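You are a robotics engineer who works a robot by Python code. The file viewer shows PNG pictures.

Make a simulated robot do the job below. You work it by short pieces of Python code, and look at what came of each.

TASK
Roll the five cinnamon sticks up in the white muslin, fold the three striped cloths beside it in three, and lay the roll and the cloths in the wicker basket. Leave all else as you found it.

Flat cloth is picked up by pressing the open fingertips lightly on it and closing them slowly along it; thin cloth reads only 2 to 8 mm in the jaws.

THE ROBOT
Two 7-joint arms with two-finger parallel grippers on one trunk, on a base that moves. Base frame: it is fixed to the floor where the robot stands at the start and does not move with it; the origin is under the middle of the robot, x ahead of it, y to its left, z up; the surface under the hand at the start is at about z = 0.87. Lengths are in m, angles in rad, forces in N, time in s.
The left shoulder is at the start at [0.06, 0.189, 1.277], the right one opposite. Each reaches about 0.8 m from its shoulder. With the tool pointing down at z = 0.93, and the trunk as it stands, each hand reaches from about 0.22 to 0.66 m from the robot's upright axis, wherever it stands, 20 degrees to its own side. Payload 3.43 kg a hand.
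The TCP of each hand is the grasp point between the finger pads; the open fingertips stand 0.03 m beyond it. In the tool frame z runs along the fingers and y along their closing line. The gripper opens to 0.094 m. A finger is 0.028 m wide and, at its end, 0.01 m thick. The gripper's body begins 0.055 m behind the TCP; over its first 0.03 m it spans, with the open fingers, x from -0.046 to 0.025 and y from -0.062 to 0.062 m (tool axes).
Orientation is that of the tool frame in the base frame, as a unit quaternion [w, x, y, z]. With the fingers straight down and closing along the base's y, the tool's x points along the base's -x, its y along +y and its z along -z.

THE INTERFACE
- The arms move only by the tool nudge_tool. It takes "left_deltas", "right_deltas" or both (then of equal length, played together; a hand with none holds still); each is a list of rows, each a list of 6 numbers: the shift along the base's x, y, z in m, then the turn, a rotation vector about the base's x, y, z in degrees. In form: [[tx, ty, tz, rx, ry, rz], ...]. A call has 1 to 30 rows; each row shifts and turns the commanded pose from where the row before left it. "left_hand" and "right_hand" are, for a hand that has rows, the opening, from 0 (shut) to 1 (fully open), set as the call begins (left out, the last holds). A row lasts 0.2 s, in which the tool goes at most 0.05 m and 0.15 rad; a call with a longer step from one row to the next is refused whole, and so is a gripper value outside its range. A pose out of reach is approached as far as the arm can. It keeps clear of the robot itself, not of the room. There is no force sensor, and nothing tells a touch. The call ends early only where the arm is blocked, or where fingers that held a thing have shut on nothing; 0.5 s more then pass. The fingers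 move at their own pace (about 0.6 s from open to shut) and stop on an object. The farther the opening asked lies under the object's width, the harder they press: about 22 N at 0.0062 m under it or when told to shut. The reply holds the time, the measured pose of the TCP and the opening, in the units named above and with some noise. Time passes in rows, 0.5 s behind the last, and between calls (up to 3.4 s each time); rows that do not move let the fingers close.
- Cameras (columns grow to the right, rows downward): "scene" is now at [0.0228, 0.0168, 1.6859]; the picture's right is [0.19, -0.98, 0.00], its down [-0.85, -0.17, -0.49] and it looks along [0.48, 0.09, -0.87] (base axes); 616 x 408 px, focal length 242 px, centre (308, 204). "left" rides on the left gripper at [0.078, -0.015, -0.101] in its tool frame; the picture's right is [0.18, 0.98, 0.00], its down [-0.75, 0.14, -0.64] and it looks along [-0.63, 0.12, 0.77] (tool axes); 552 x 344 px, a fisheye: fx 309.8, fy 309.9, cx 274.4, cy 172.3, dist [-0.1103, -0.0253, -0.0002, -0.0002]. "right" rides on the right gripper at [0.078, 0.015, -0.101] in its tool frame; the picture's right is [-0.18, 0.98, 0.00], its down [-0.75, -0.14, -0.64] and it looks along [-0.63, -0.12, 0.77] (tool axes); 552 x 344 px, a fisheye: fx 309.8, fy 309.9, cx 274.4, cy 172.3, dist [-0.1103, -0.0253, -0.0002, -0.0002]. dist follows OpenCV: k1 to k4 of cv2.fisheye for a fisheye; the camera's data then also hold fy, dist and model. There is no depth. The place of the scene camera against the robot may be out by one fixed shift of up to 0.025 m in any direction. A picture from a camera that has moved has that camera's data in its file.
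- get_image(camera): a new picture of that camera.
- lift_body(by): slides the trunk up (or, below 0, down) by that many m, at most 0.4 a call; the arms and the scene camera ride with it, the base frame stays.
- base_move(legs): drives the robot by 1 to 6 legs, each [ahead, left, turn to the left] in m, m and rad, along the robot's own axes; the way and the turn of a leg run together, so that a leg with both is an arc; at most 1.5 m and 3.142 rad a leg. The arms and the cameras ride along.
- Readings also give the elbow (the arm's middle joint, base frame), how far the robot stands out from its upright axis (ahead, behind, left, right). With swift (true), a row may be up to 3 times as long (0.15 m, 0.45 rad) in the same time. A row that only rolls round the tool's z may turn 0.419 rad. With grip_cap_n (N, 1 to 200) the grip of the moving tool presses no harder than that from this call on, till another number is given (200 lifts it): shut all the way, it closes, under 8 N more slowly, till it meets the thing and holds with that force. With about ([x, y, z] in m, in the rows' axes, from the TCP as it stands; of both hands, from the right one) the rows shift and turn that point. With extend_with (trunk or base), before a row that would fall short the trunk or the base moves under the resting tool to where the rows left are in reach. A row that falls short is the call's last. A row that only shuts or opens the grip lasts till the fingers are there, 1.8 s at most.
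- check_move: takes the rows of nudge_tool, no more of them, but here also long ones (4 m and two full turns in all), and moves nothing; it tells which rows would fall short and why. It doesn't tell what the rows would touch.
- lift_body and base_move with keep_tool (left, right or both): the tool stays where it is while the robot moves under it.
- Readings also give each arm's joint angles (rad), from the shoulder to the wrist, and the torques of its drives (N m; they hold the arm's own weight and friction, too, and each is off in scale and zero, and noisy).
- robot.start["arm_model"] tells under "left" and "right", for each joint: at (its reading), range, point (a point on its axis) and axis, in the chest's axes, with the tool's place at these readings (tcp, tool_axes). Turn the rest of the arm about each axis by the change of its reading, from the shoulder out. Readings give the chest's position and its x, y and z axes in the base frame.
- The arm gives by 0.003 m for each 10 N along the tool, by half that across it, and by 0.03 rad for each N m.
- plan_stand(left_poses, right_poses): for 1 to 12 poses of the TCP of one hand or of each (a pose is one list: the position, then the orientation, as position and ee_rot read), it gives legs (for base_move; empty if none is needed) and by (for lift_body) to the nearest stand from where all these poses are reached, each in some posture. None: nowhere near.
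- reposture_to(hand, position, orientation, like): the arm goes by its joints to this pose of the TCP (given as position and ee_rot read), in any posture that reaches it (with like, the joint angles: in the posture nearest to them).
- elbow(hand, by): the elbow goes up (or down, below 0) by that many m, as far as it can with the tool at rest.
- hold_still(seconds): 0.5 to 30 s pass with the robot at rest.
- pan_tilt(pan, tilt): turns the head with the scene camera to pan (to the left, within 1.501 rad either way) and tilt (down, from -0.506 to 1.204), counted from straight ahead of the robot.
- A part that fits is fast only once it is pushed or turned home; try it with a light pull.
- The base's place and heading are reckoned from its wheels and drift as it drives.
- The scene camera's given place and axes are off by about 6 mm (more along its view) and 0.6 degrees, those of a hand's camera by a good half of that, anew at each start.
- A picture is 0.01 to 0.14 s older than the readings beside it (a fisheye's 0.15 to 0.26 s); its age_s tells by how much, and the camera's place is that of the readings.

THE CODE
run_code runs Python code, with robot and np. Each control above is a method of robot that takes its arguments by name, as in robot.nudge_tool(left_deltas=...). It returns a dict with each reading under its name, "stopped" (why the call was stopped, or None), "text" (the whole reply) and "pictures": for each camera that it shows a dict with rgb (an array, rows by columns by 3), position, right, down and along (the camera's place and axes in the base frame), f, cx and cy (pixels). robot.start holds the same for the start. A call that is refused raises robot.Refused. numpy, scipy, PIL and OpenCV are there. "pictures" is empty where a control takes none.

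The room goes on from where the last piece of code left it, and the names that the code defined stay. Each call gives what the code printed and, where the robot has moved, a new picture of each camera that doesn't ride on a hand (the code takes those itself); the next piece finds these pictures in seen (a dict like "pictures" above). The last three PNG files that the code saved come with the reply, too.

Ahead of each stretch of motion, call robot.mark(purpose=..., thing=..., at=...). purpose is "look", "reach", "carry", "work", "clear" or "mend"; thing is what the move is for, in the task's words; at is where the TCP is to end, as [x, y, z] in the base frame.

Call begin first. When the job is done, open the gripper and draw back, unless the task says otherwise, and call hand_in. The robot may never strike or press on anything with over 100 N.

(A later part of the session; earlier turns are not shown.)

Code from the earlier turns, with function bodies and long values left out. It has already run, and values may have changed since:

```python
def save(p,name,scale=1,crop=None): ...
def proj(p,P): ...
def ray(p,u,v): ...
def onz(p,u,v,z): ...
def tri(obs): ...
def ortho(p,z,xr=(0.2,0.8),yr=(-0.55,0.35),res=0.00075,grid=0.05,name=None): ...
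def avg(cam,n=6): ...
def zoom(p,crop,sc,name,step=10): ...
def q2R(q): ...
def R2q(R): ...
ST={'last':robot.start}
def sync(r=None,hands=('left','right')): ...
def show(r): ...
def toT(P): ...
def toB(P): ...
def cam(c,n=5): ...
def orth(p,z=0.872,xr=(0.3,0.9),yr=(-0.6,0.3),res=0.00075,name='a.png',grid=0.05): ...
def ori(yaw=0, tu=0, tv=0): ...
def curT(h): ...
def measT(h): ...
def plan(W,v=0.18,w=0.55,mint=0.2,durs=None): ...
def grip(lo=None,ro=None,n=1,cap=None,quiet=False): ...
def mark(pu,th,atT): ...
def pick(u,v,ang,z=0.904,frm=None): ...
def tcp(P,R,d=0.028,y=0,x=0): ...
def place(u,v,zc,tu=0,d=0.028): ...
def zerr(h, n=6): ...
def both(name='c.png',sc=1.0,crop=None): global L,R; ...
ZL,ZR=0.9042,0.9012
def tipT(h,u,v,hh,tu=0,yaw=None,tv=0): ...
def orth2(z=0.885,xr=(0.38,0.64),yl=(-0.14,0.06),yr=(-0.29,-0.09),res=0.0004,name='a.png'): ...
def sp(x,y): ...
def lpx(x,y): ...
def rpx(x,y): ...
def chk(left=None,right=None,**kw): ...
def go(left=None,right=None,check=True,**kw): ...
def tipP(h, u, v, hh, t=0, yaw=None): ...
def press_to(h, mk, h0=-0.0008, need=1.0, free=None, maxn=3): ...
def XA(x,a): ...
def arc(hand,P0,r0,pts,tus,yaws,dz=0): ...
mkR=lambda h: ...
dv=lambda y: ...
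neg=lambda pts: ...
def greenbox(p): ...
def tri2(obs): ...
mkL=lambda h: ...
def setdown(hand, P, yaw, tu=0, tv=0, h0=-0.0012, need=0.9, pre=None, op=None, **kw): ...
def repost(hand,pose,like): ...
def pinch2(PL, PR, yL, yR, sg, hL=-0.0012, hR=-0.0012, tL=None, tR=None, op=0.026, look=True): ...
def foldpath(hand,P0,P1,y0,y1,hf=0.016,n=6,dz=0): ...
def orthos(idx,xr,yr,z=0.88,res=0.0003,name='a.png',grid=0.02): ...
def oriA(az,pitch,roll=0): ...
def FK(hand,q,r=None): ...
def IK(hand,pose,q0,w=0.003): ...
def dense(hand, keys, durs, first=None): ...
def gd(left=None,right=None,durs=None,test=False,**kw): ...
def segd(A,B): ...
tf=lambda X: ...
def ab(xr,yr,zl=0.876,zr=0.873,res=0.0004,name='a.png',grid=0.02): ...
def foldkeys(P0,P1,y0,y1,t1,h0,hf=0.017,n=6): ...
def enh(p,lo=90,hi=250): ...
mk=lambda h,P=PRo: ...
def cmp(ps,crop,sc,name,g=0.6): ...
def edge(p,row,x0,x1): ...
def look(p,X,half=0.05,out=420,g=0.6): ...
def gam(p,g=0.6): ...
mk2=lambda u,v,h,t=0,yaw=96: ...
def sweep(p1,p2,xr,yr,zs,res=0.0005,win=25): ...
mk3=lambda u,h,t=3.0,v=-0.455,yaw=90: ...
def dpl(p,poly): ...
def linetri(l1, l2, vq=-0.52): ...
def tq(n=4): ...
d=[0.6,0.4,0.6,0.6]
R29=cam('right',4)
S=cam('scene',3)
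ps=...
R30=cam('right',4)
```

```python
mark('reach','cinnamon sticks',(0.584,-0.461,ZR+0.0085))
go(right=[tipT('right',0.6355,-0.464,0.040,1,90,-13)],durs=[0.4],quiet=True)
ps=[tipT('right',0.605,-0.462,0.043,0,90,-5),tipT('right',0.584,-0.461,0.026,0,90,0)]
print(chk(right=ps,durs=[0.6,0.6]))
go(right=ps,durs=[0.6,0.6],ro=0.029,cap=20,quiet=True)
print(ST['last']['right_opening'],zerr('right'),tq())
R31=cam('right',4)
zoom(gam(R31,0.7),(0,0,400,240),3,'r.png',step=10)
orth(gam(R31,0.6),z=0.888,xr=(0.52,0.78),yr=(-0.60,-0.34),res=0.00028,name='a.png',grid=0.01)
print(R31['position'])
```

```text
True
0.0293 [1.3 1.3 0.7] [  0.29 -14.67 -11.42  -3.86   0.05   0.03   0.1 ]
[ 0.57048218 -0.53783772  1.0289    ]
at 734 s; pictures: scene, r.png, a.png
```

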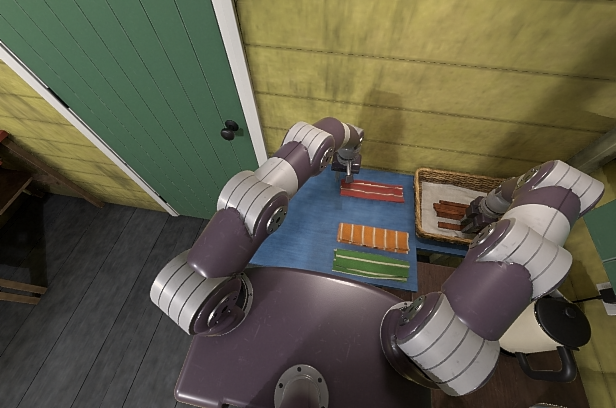

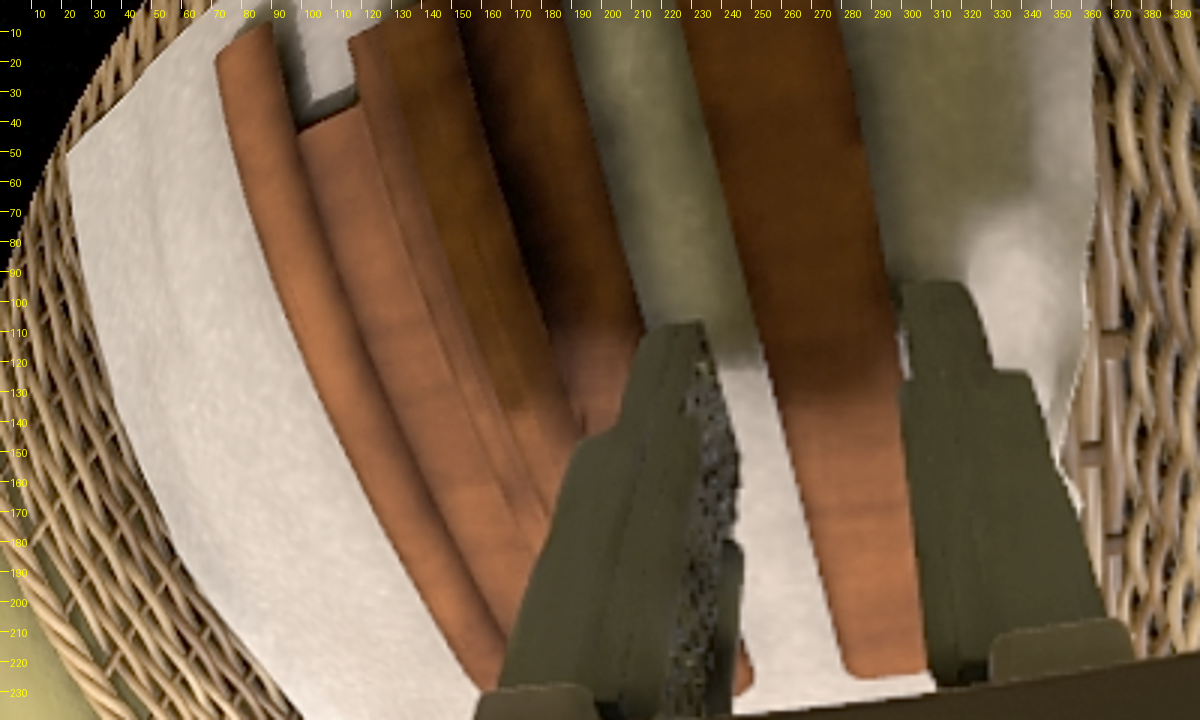

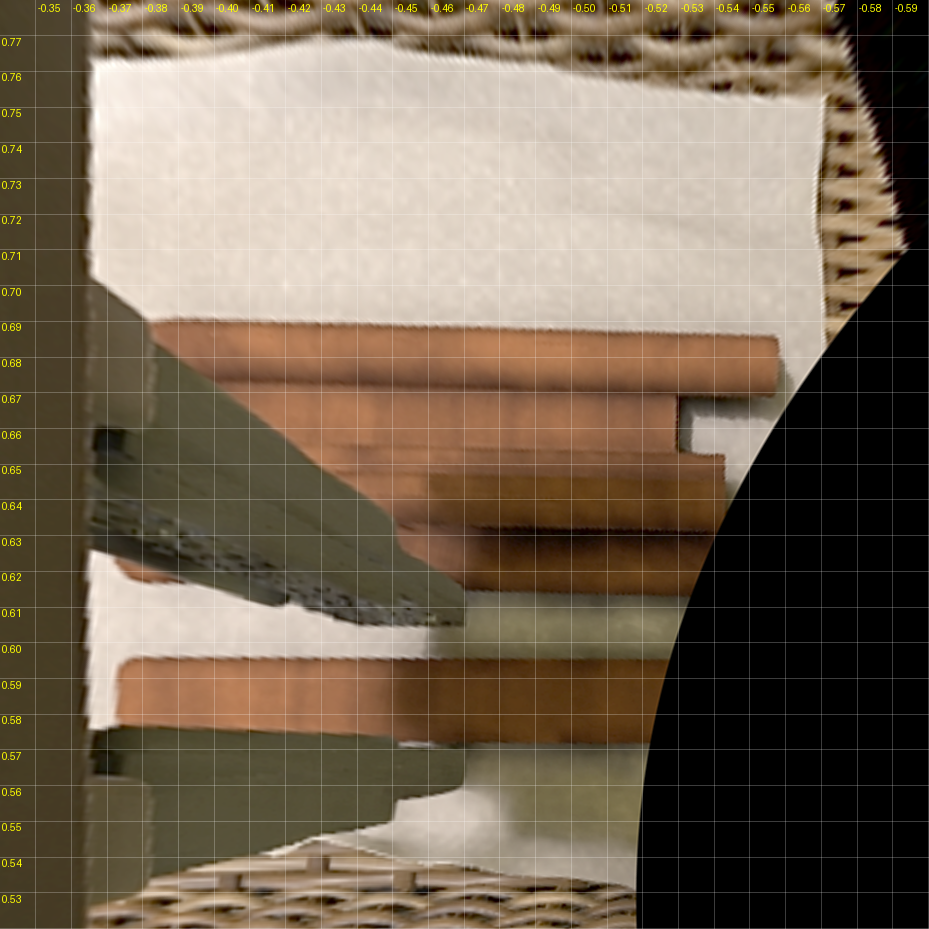

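```python
go(right=[tipT('right',0.582,-0.461,0.0095,0,90,0)],durs=[0.6],quiet=True)
print(zerr('right'),tq())
grip(ro=0.012,n=4,cap=8,quiet=True)
print(ST['last']['right_opening'],zerr('right'),tq())
mark('carry','cinnamon sticks',(0.656,-0.453,ZR+0.026))
ps=[tipT('right',0.585,-0.460,0.028,0,90,0),tipT('right',0.61,-0.457,0.042,0,89.5,0),tipT('right',0.655,-0.453,0.036,0,89,0)]
d=[0.6,0.4,0.8]
print(chk(right=ps,durs=d))
go(right=ps,durs=d,quiet=True)
print(ST['last']['right_opening'],zerr('right'),tq())
R32=cam('right',4);S=cam('scene',3)
zoom(gam(R32,0.7),(100,0,450,240),3,'r.png',step=10)
orth(gam(R32,0.6),z=0.895,xr=(0.58,0.78),yr=(-0.60,-0.34),res=0.00025,name='a.png',grid=0.01)
print(R32['position'])
```

```text
[1.3 1.1 0.8] [  0.12 -15.31 -10.64  -3.32   0.03  -0.03   0.14]
0.0232 [1.3 0.4 0.1] [  0.35 -14.85 -10.84  -3.65   0.    -0.03   0.13]
True
0.0232 [1.5 0.2 0.7] [  0.44 -16.14 -11.96  -4.65  -0.02   0.03   0.12]
[ 0.64014055 -0.53067724  1.0389    ]
at 739 s; pictures: scene, r.png, a.png
```

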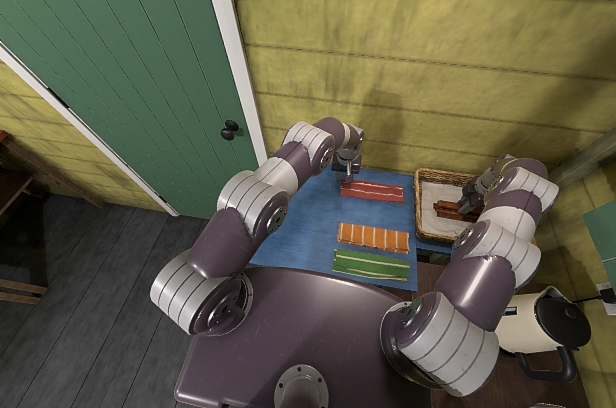

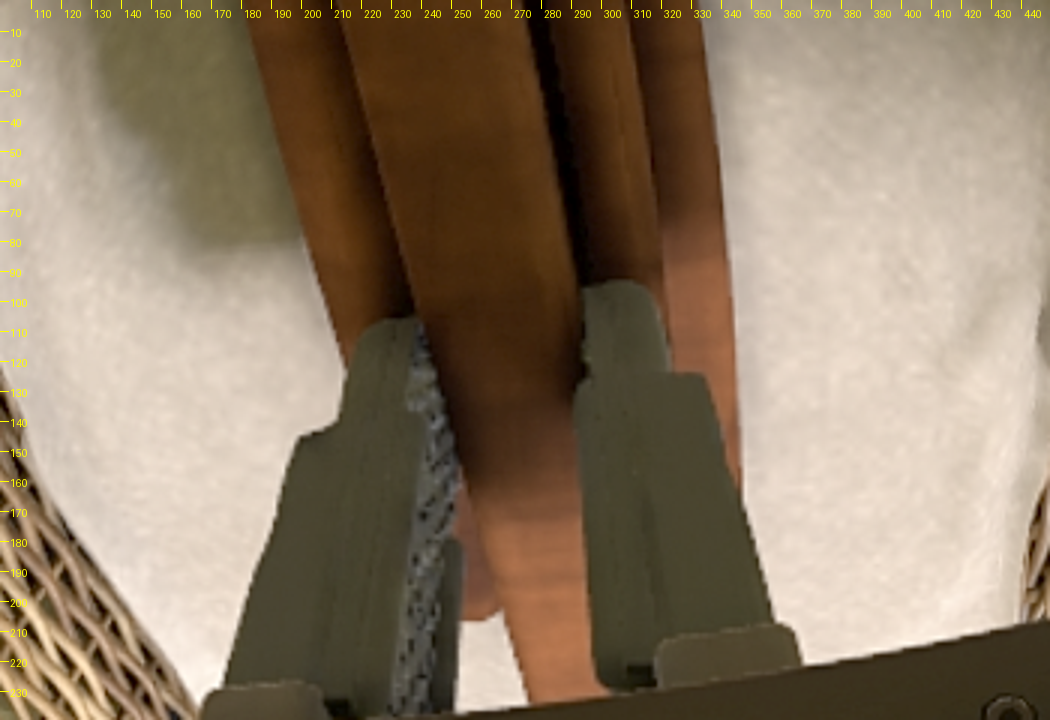

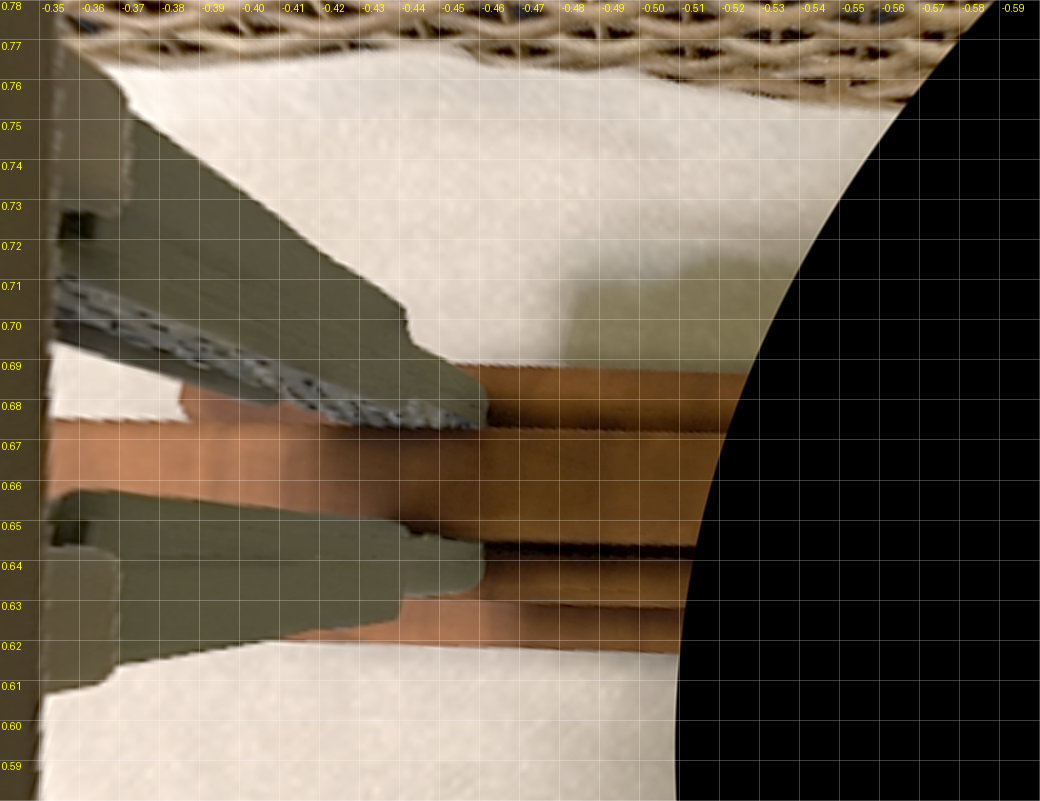

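```python
go(right=[tipT('right',0.654,-0.453,0.0285,0,89,0)],durs=[0.6],quiet=True)
print(zerr('right'),tq())
grip(ro=0.029,n=2,cap=8,quiet=True)
mark('reach','white muslin',(0.745,-0.435,ZR+0.007))
ps=[tipT('right',0.654,-0.453,0.048,0,89,0),tipT('right',0.70,-0.448,0.055,7,100,-8)]
print(chk(right=ps,durs=[0.4,0.8]))
go(right=ps,durs=[0.4,0.8],quiet=True)
R33=cam('right',4);S=cam('scene',3)
zoom(gam(R33,0.7),(60,0,500,240),2,'r.png',step=20)
orth(gam(R33,0.6),z=0.890,xr=(0.58,0.80),yr=(-0.60,-0.32),res=0.00028,name='a.png',grid=0.01)
orth(gam(S,0.8),z=0.890,xr=(0.52,0.80),yr=(-0.62,-0.28),res=0.0004,name='b.png',grid=0.02)
print(R33['position'])
```

```text
[2.2 0.5 2. ] [ 5.200e-01 -1.444e+01 -1.078e+01 -3.820e+00 -1.300e-01  1.000e-02
  2.000e-01]
True
[ 0.68402404 -0.50769727  1.0662    ]
at 743 s; pictures: scene, r.png, a.png, b.png
```

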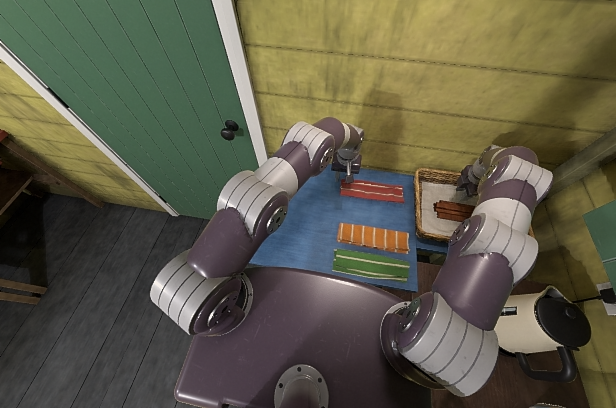

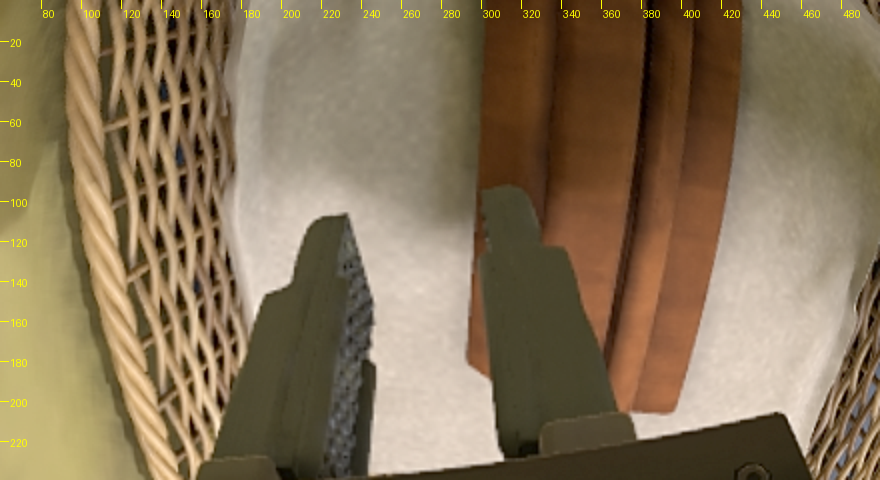

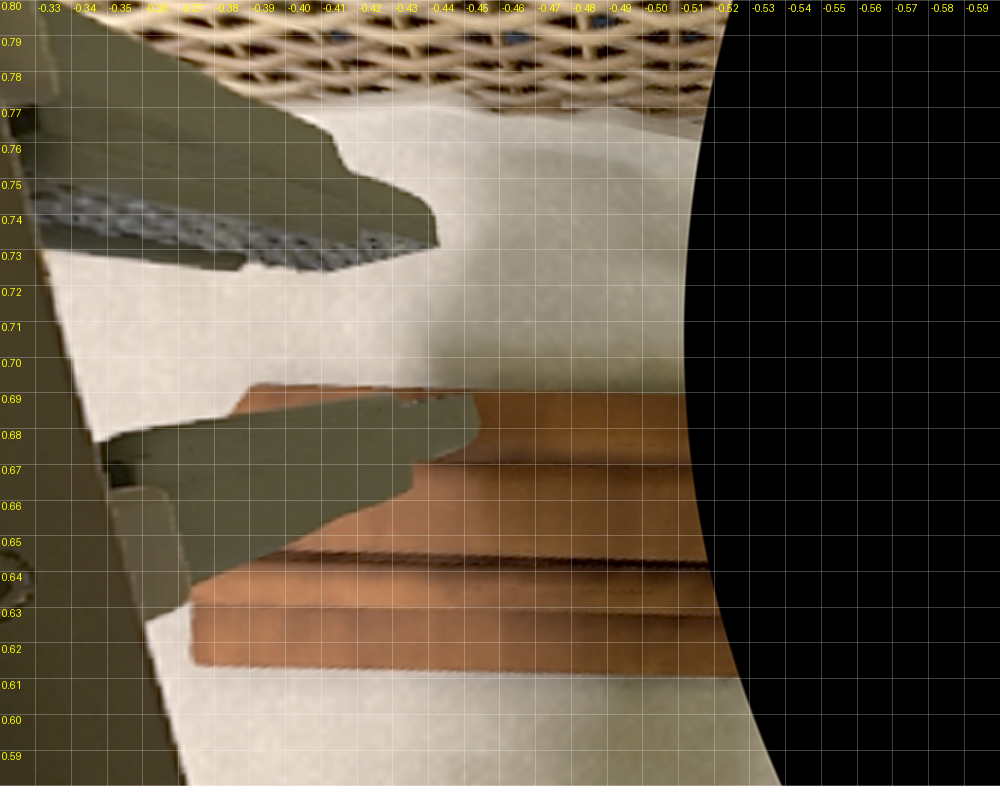

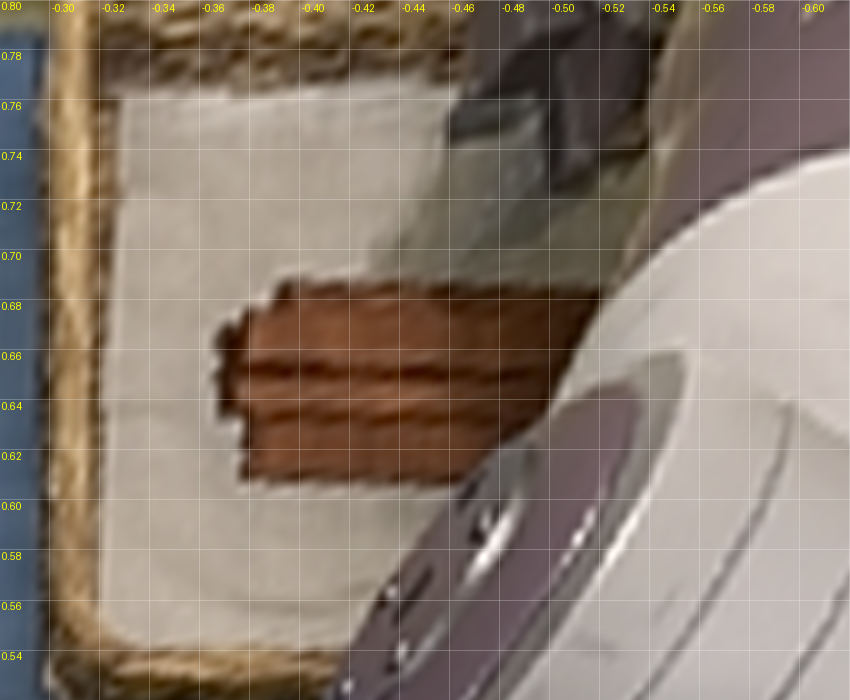

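```python
ps=[tipT('right',0.735,-0.447,0.035,16,92,-4),tipT('right',0.751,-0.447,0.020,20,90,-3),tipT('right',0.751,-0.447,0.0095,20,90,-3)]
d=[0.8,0.6,0.6]
print(chk(right=ps,durs=d))
go(right=ps[:2],durs=d[:2],ro=0.0,cap=20,quiet=True)
z0=zerr('right');print(z0,tq())
R34=cam('right',3)
zoom(gam(R34,0.7),(100,0,450,240),3,'r.png',step=10)
orth(gam(R34,0.6),z=0.882,xr=(0.66,0.80),yr=(-0.54,-0.36),res=0.0002,name='a.png',grid=0.01)
print(R34['position'])
```

```text
True
[1.4 0.8 0.9] [  0.36 -17.4  -11.88  -4.85   0.13  -0.46   0.13]
[ 0.69361379 -0.51804941  1.014     ]
at 745 s; pictures: scene, r.png, a.png
```

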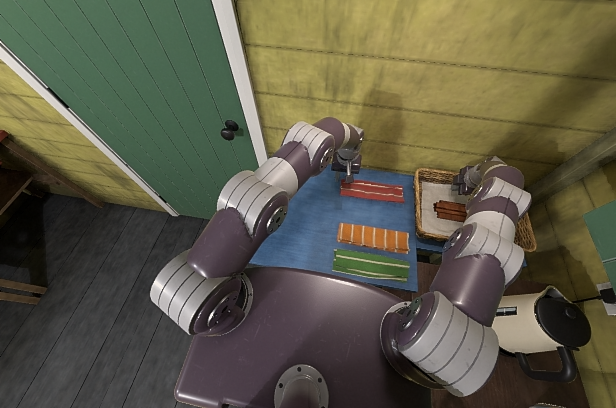

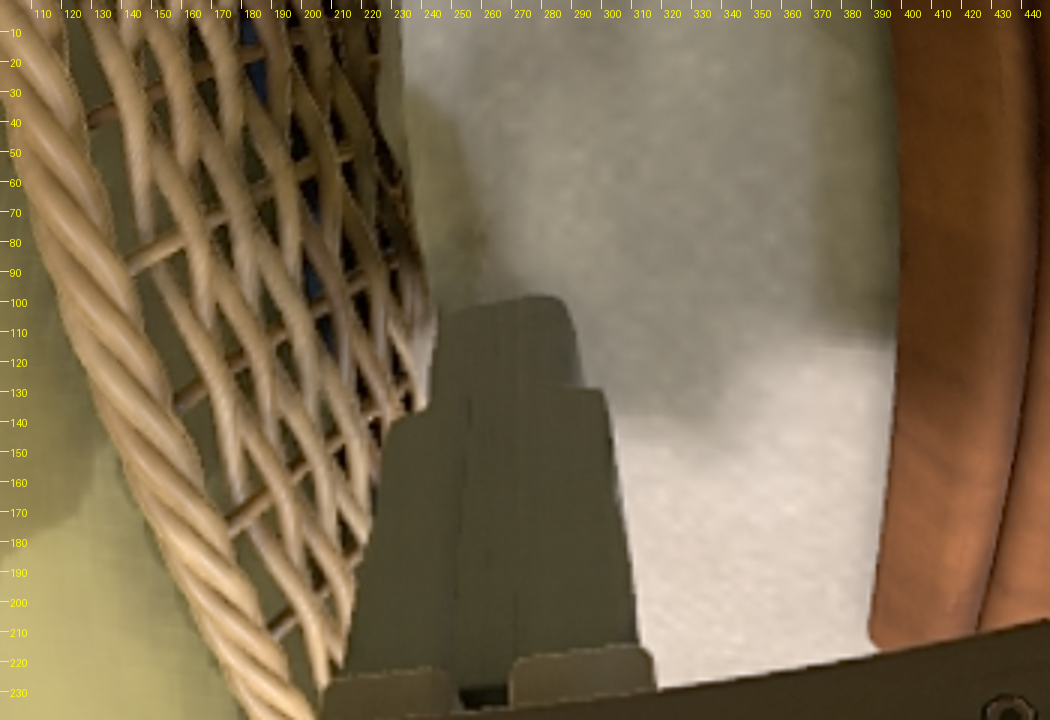

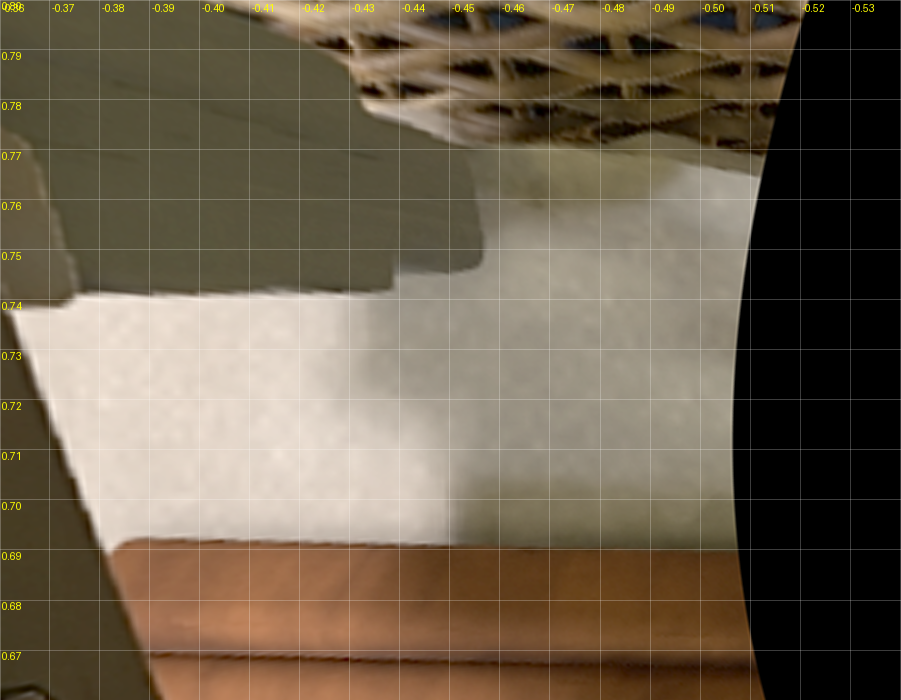

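```python
ps=[tipT('right',0.750,-0.456,0.0092,20,90,-5)]
print(chk(right=ps,durs=[0.6]))
go(right=ps,durs=[0.6],quiet=True)
z1=zerr('right');print(z1,tq())
if z1[2]<z0[2]+0.6:
    go(right=[tipT('right',0.750,-0.456,0.0082,20,90,-5)],durs=[0.2],quiet=True); hh=0.0082
    print(zerr('right'),tq())
else: hh=0.0092
go(right=[tipT('right',0.717,-0.456,hh,18,90,-5)],durs=[1.4],quiet=True)
print(zerr('right'),tq())
R35=cam('right',3)
zoom(gam(R35,0.7),(100,0,450,240),3,'r.png',step=10)
orth(gam(R35,0.6),z=0.880,xr=(0.66,0.80),yr=(-0.54,-0.36),res=0.0002,name='a.png',grid=0.01)
print(R35['position'])
```

```text
True
[0.9 1.1 2. ] [ 2.200e-01 -1.592e+01 -1.152e+01 -4.090e+00  1.000e-02 -3.500e-01
  1.300e-01]
[1.1 1.5 2. ] [  0.48 -15.08 -11.41  -3.8   -0.04  -0.12   0.11]
[ 0.66348836 -0.52186363  1.0087    ]
at 747 s; pictures: scene, r.png, a.png
```

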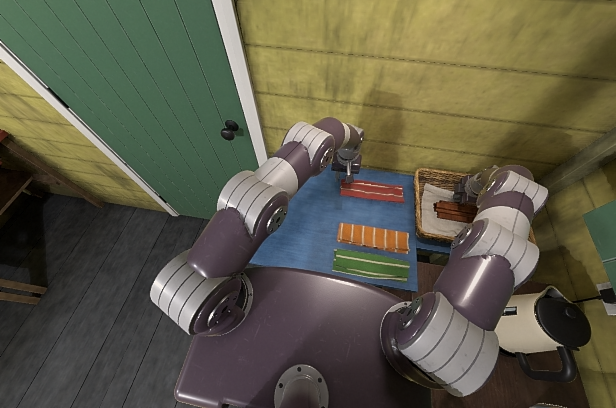

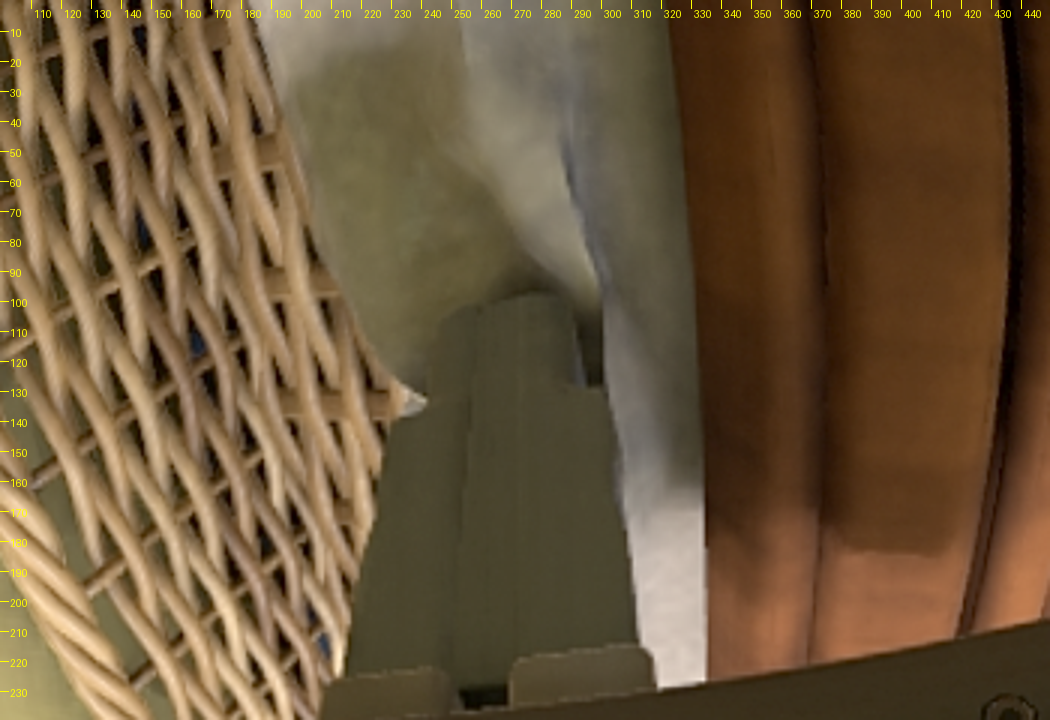

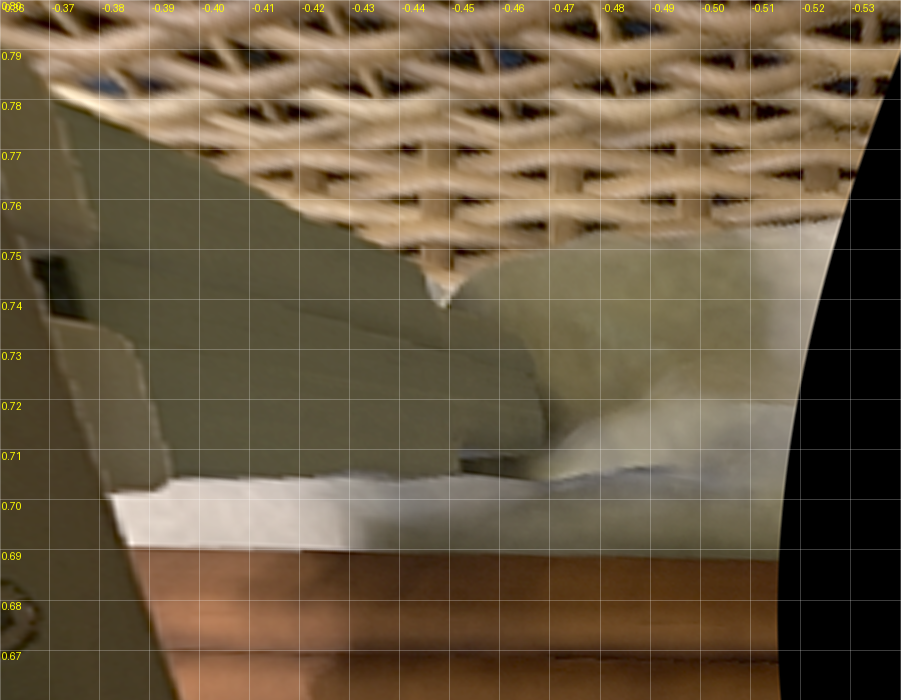

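```python
go(right=[tipT('right',0.718,-0.456,0.022,18,90,-5)],durs=[0.4],quiet=True)
ps=[tipT('right',0.731,-0.452,0.036,15,98,-8)]
print(chk(right=ps,durs=[0.6]))
go(right=ps,durs=[0.6],ro=0.024,cap=20,quiet=True)
R36=cam('right',4);S=cam('scene',3)
zoom(gam(R36,0.7),(100,0,450,240),3,'r.png',step=10)
orth(gam(R36,0.6),z=0.880,xr=(0.66,0.80),yr=(-0.54,-0.36),res=0.0002,name='a.png',grid=0.01)
orth(gam(S,0.9),z=0.882,xr=(0.60,0.80),yr=(-0.56,-0.28),res=0.0003,name='b.png',grid=0.02)
print(R36['position'])
```

```text
True
[ 0.69461372 -0.51192322  1.0435    ]
at 749 s; pictures: scene, r.png, a.png, b.png
```

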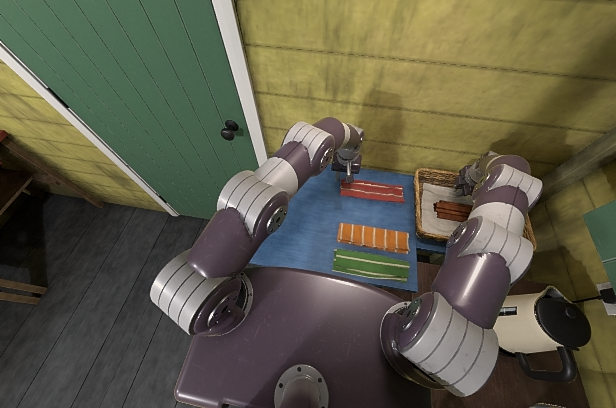

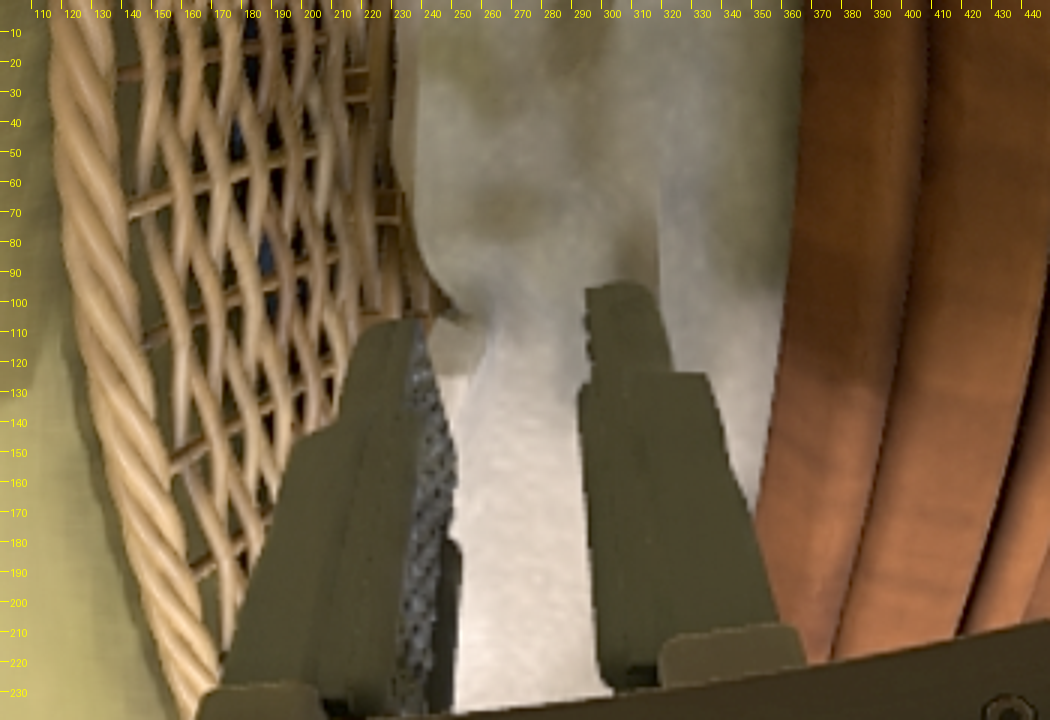

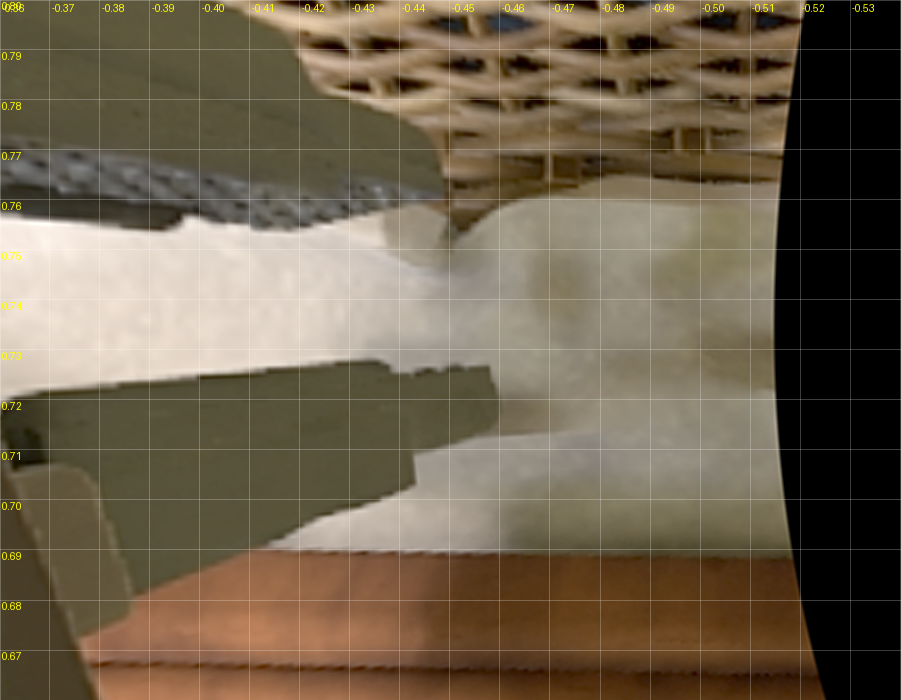

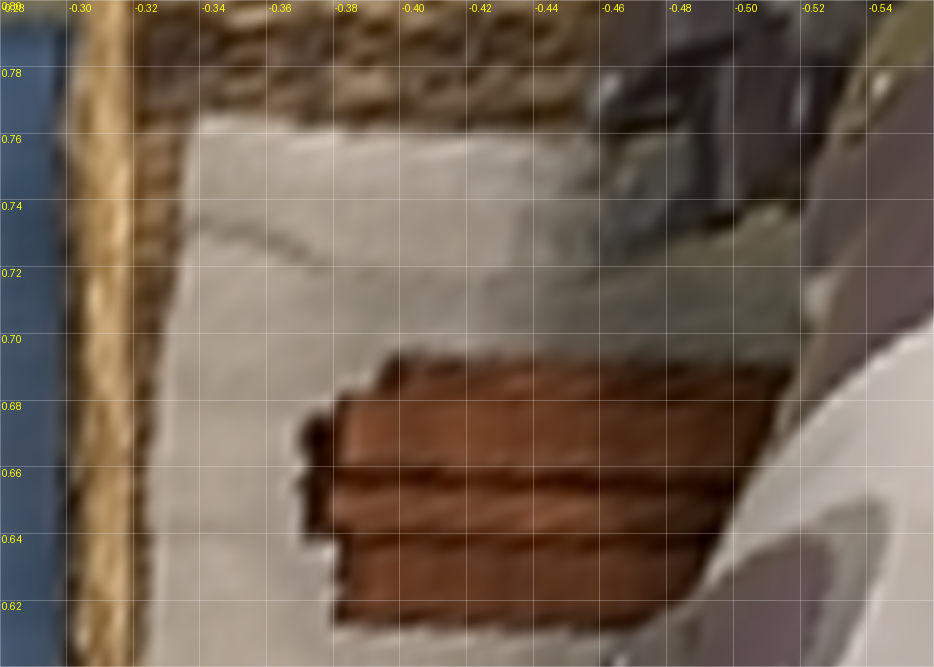

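```python
ps=[tipT('right',0.746,-0.455,0.027,14,90,-14.5),tipT('right',0.746,-0.455,0.0135,14,90,-14.5)]
d=[0.8,0.6]
print(chk(right=ps,durs=d))
go(right=ps[:1],durs=d[:1],ro=0.020,cap=20,quiet=True)
z0=zerr('right');print(z0,tq())
R37=cam('right',3)
zoom(gam(R37,0.7),(150,20,400,220),4,'r.png',step=10)
orth(gam(R37,0.6),z=0.884,xr=(0.68,0.80),yr=(-0.52,-0.38),res=0.00016,name='a.png',grid=0.01)
print(R37['position'])
```

```text
True
[1.4 2.3 1.2] [  0.12 -16.81 -12.12  -4.73  -0.17  -0.45   0.16]
[ 0.70139031 -0.49749762  1.0385    ]
at 750 s; pictures: scene, r.png, a.png
```

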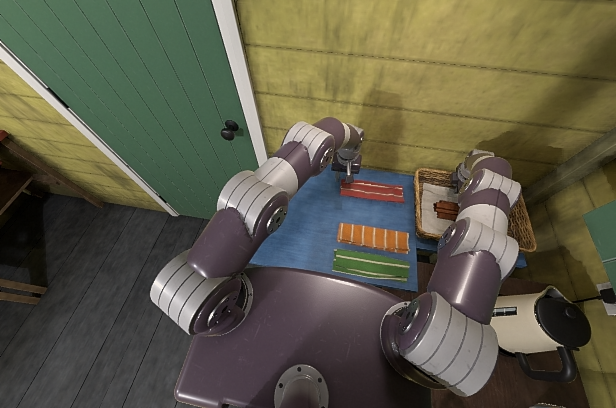

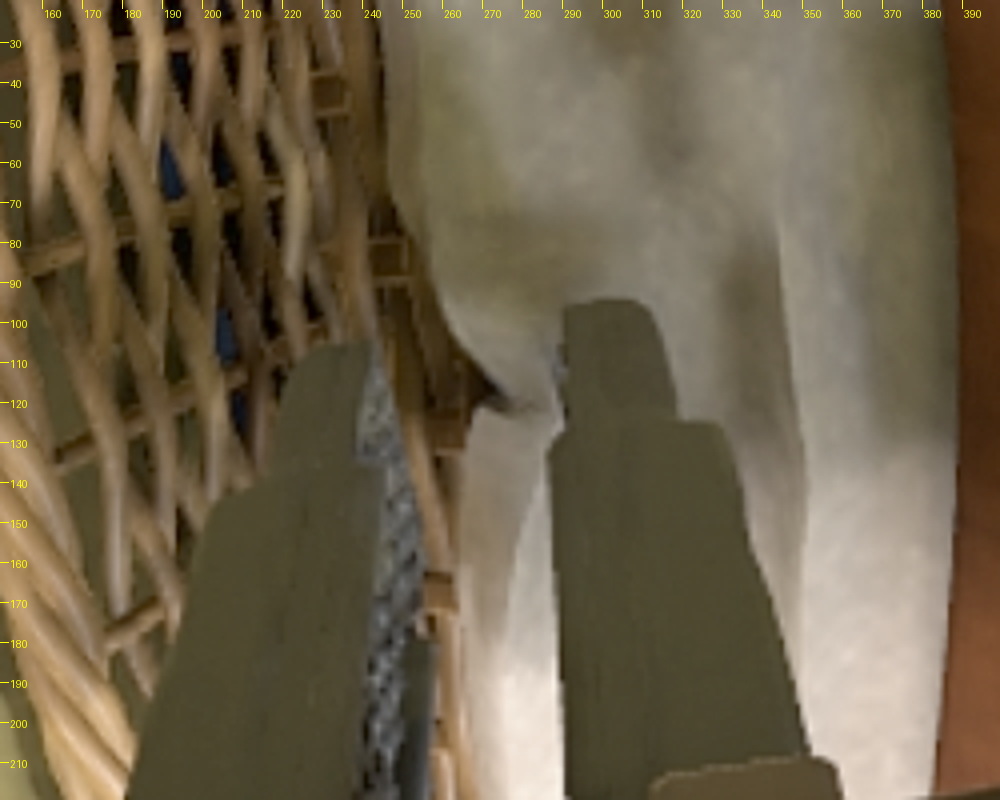

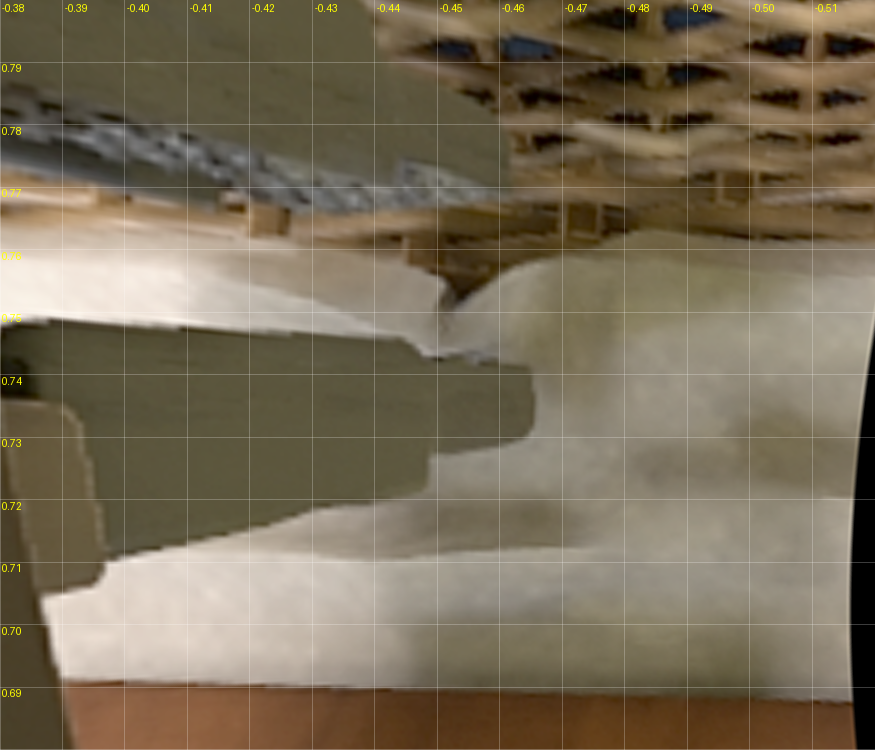

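```python
print(tri([(R36,253,105),(R37,277,122)]))
go(right=[tipT('right',0.7465,-0.457,0.0132,14,90,-14.5)],durs=[0.8],quiet=True)
z1=zerr('right');print(z1,tq())
R38=cam('right',3)
zoom(gam(R38,0.7),(150,20,400,220),4,'r.png',step=10)
orth(gam(R38,0.6),z=0.884,xr=(0.68,0.80),yr=(-0.52,-0.38),res=0.00016,name='a.png',grid=0.01)
```

```text
(array([ 0.75340115, -0.44804494,  0.87524819]), array([0.0002, 0.0002]))
[1.1 2.1 2.4] [ 9.500e-01 -1.484e+01 -1.081e+01 -4.250e+00  1.000e-02 -7.000e-02
  2.000e-02]
at 752 s; pictures: scene, r.png, a.png
```

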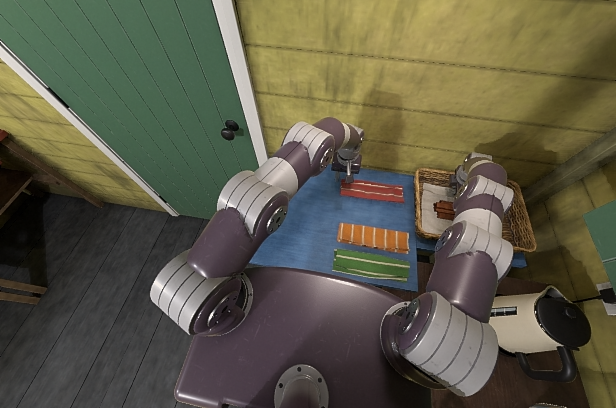

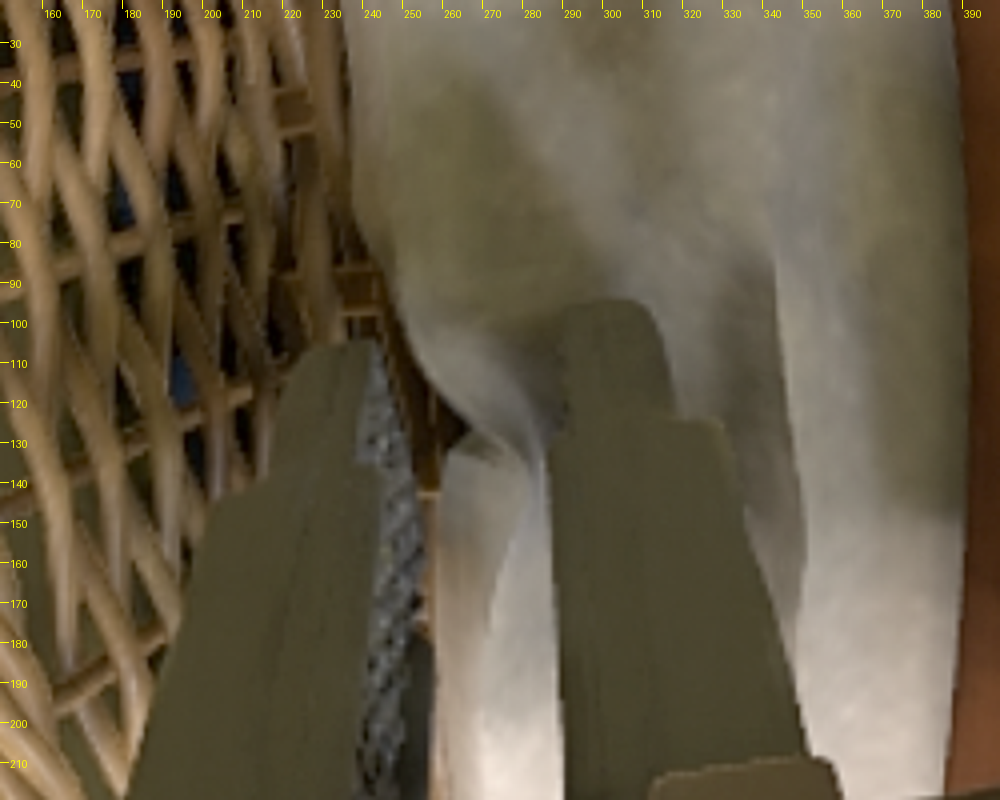

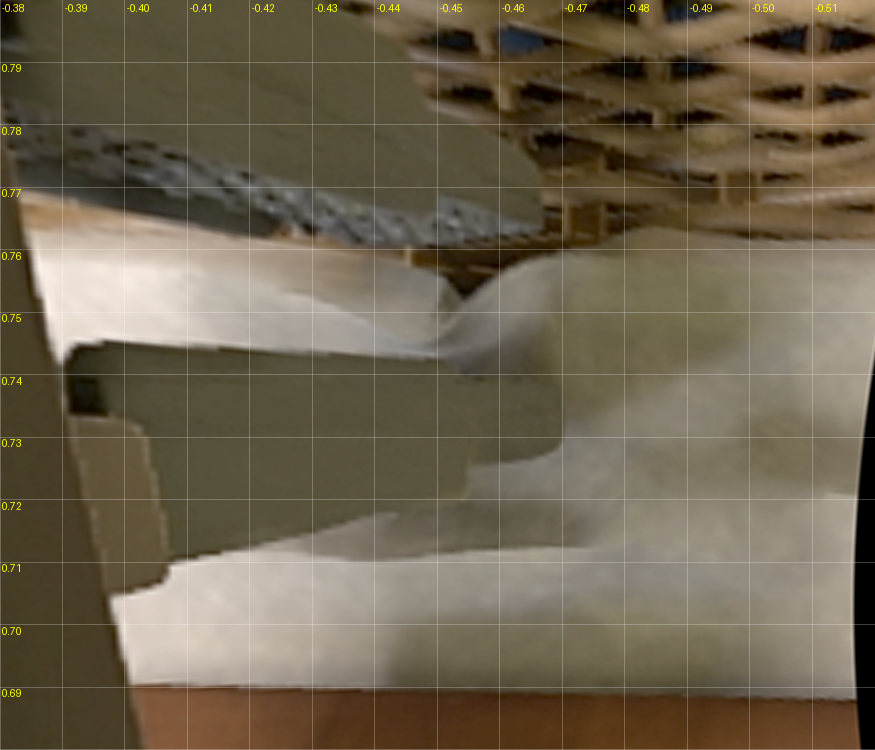

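```python
ps=[tipT('right',0.746,-0.457,0.0130,13.7,90,-14.5),tipT('right',0.737,-0.457,0.0103,11,90,-14.5),tipT('right',0.737,-0.457,0.0103,11,90,-14.5)]
d=[0.2,0.8,0.4]
print(chk(right=ps,durs=d))
go(right=ps,durs=d,ro=0,cap=9,quiet=True)
print(ST['last']['right_opening'],zerr('right'),tq())
R39=cam('right',3)
zoom(gam(R39,0.7),(150,20,400,220),4,'r.png',step=10)
```

```text
True
0.002 [1.9 1.7 2.4] [  0.37 -14.09 -10.78  -4.02  -0.05  -0.03   0.1 ]
at 753 s; pictures: scene, r.png
```

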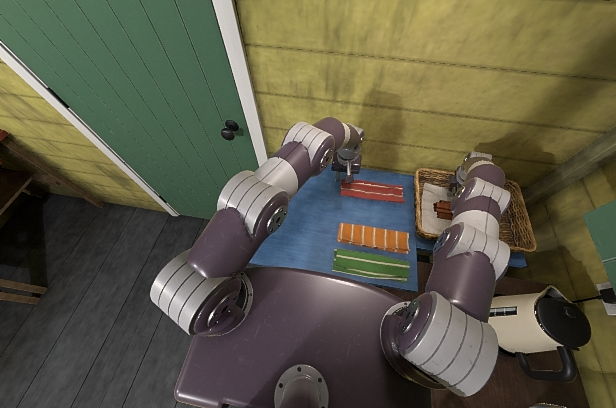

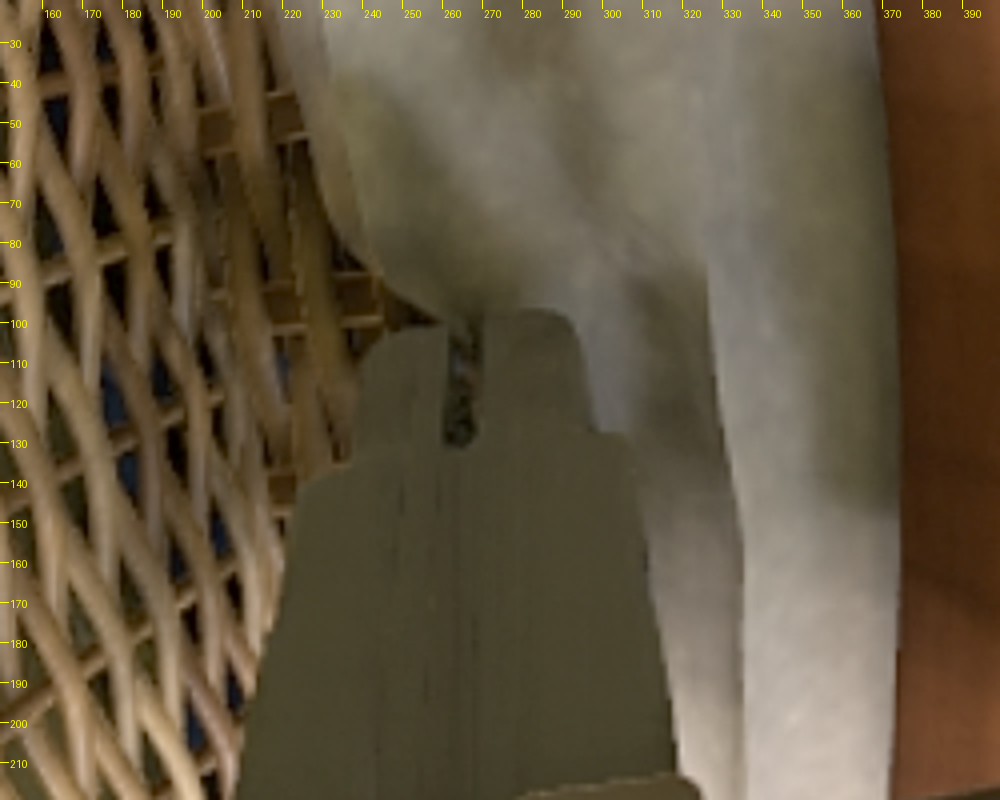

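```python
mark('work','roll',(0.625,-0.455,ZR+0.033))
ps=[tipT('right',0.737,-0.457,0.035,13,90,-11),tipT('right',0.722,-0.456,0.066,11,90,-7),tipT('right',0.694,-0.455,0.081,7,90,-4),tipT('right',0.668,-0.454,0.078,2,90,-2)]
d=[0.6,0.6,0.6,0.6]
print(chk(right=ps,durs=d))
go(right=ps,durs=d,ro=0,cap=15,quiet=True)
print(ST['last']['right_opening'],zerr('right'))
R40=cam('right',3);S=cam('scene',3)
zoom(gam(R40,0.8),(60,0,450,240),3,'r.png',step=10)
orth(gam(R40,0.7),z=0.892,xr=(0.58,0.78),yr=(-0.60,-0.30),res=0.00028,name='a.png',grid=0.01)
orth(gam(S,0.9),z=0.892,xr=(0.52,0.80),yr=(-0.62,-0.28),res=0.0004,name='b.png',grid=0.02)
```

```text
True
0.002 [0.7 1.5 1.5]
at 756 s; pictures: scene, r.png, a.png, b.png
```

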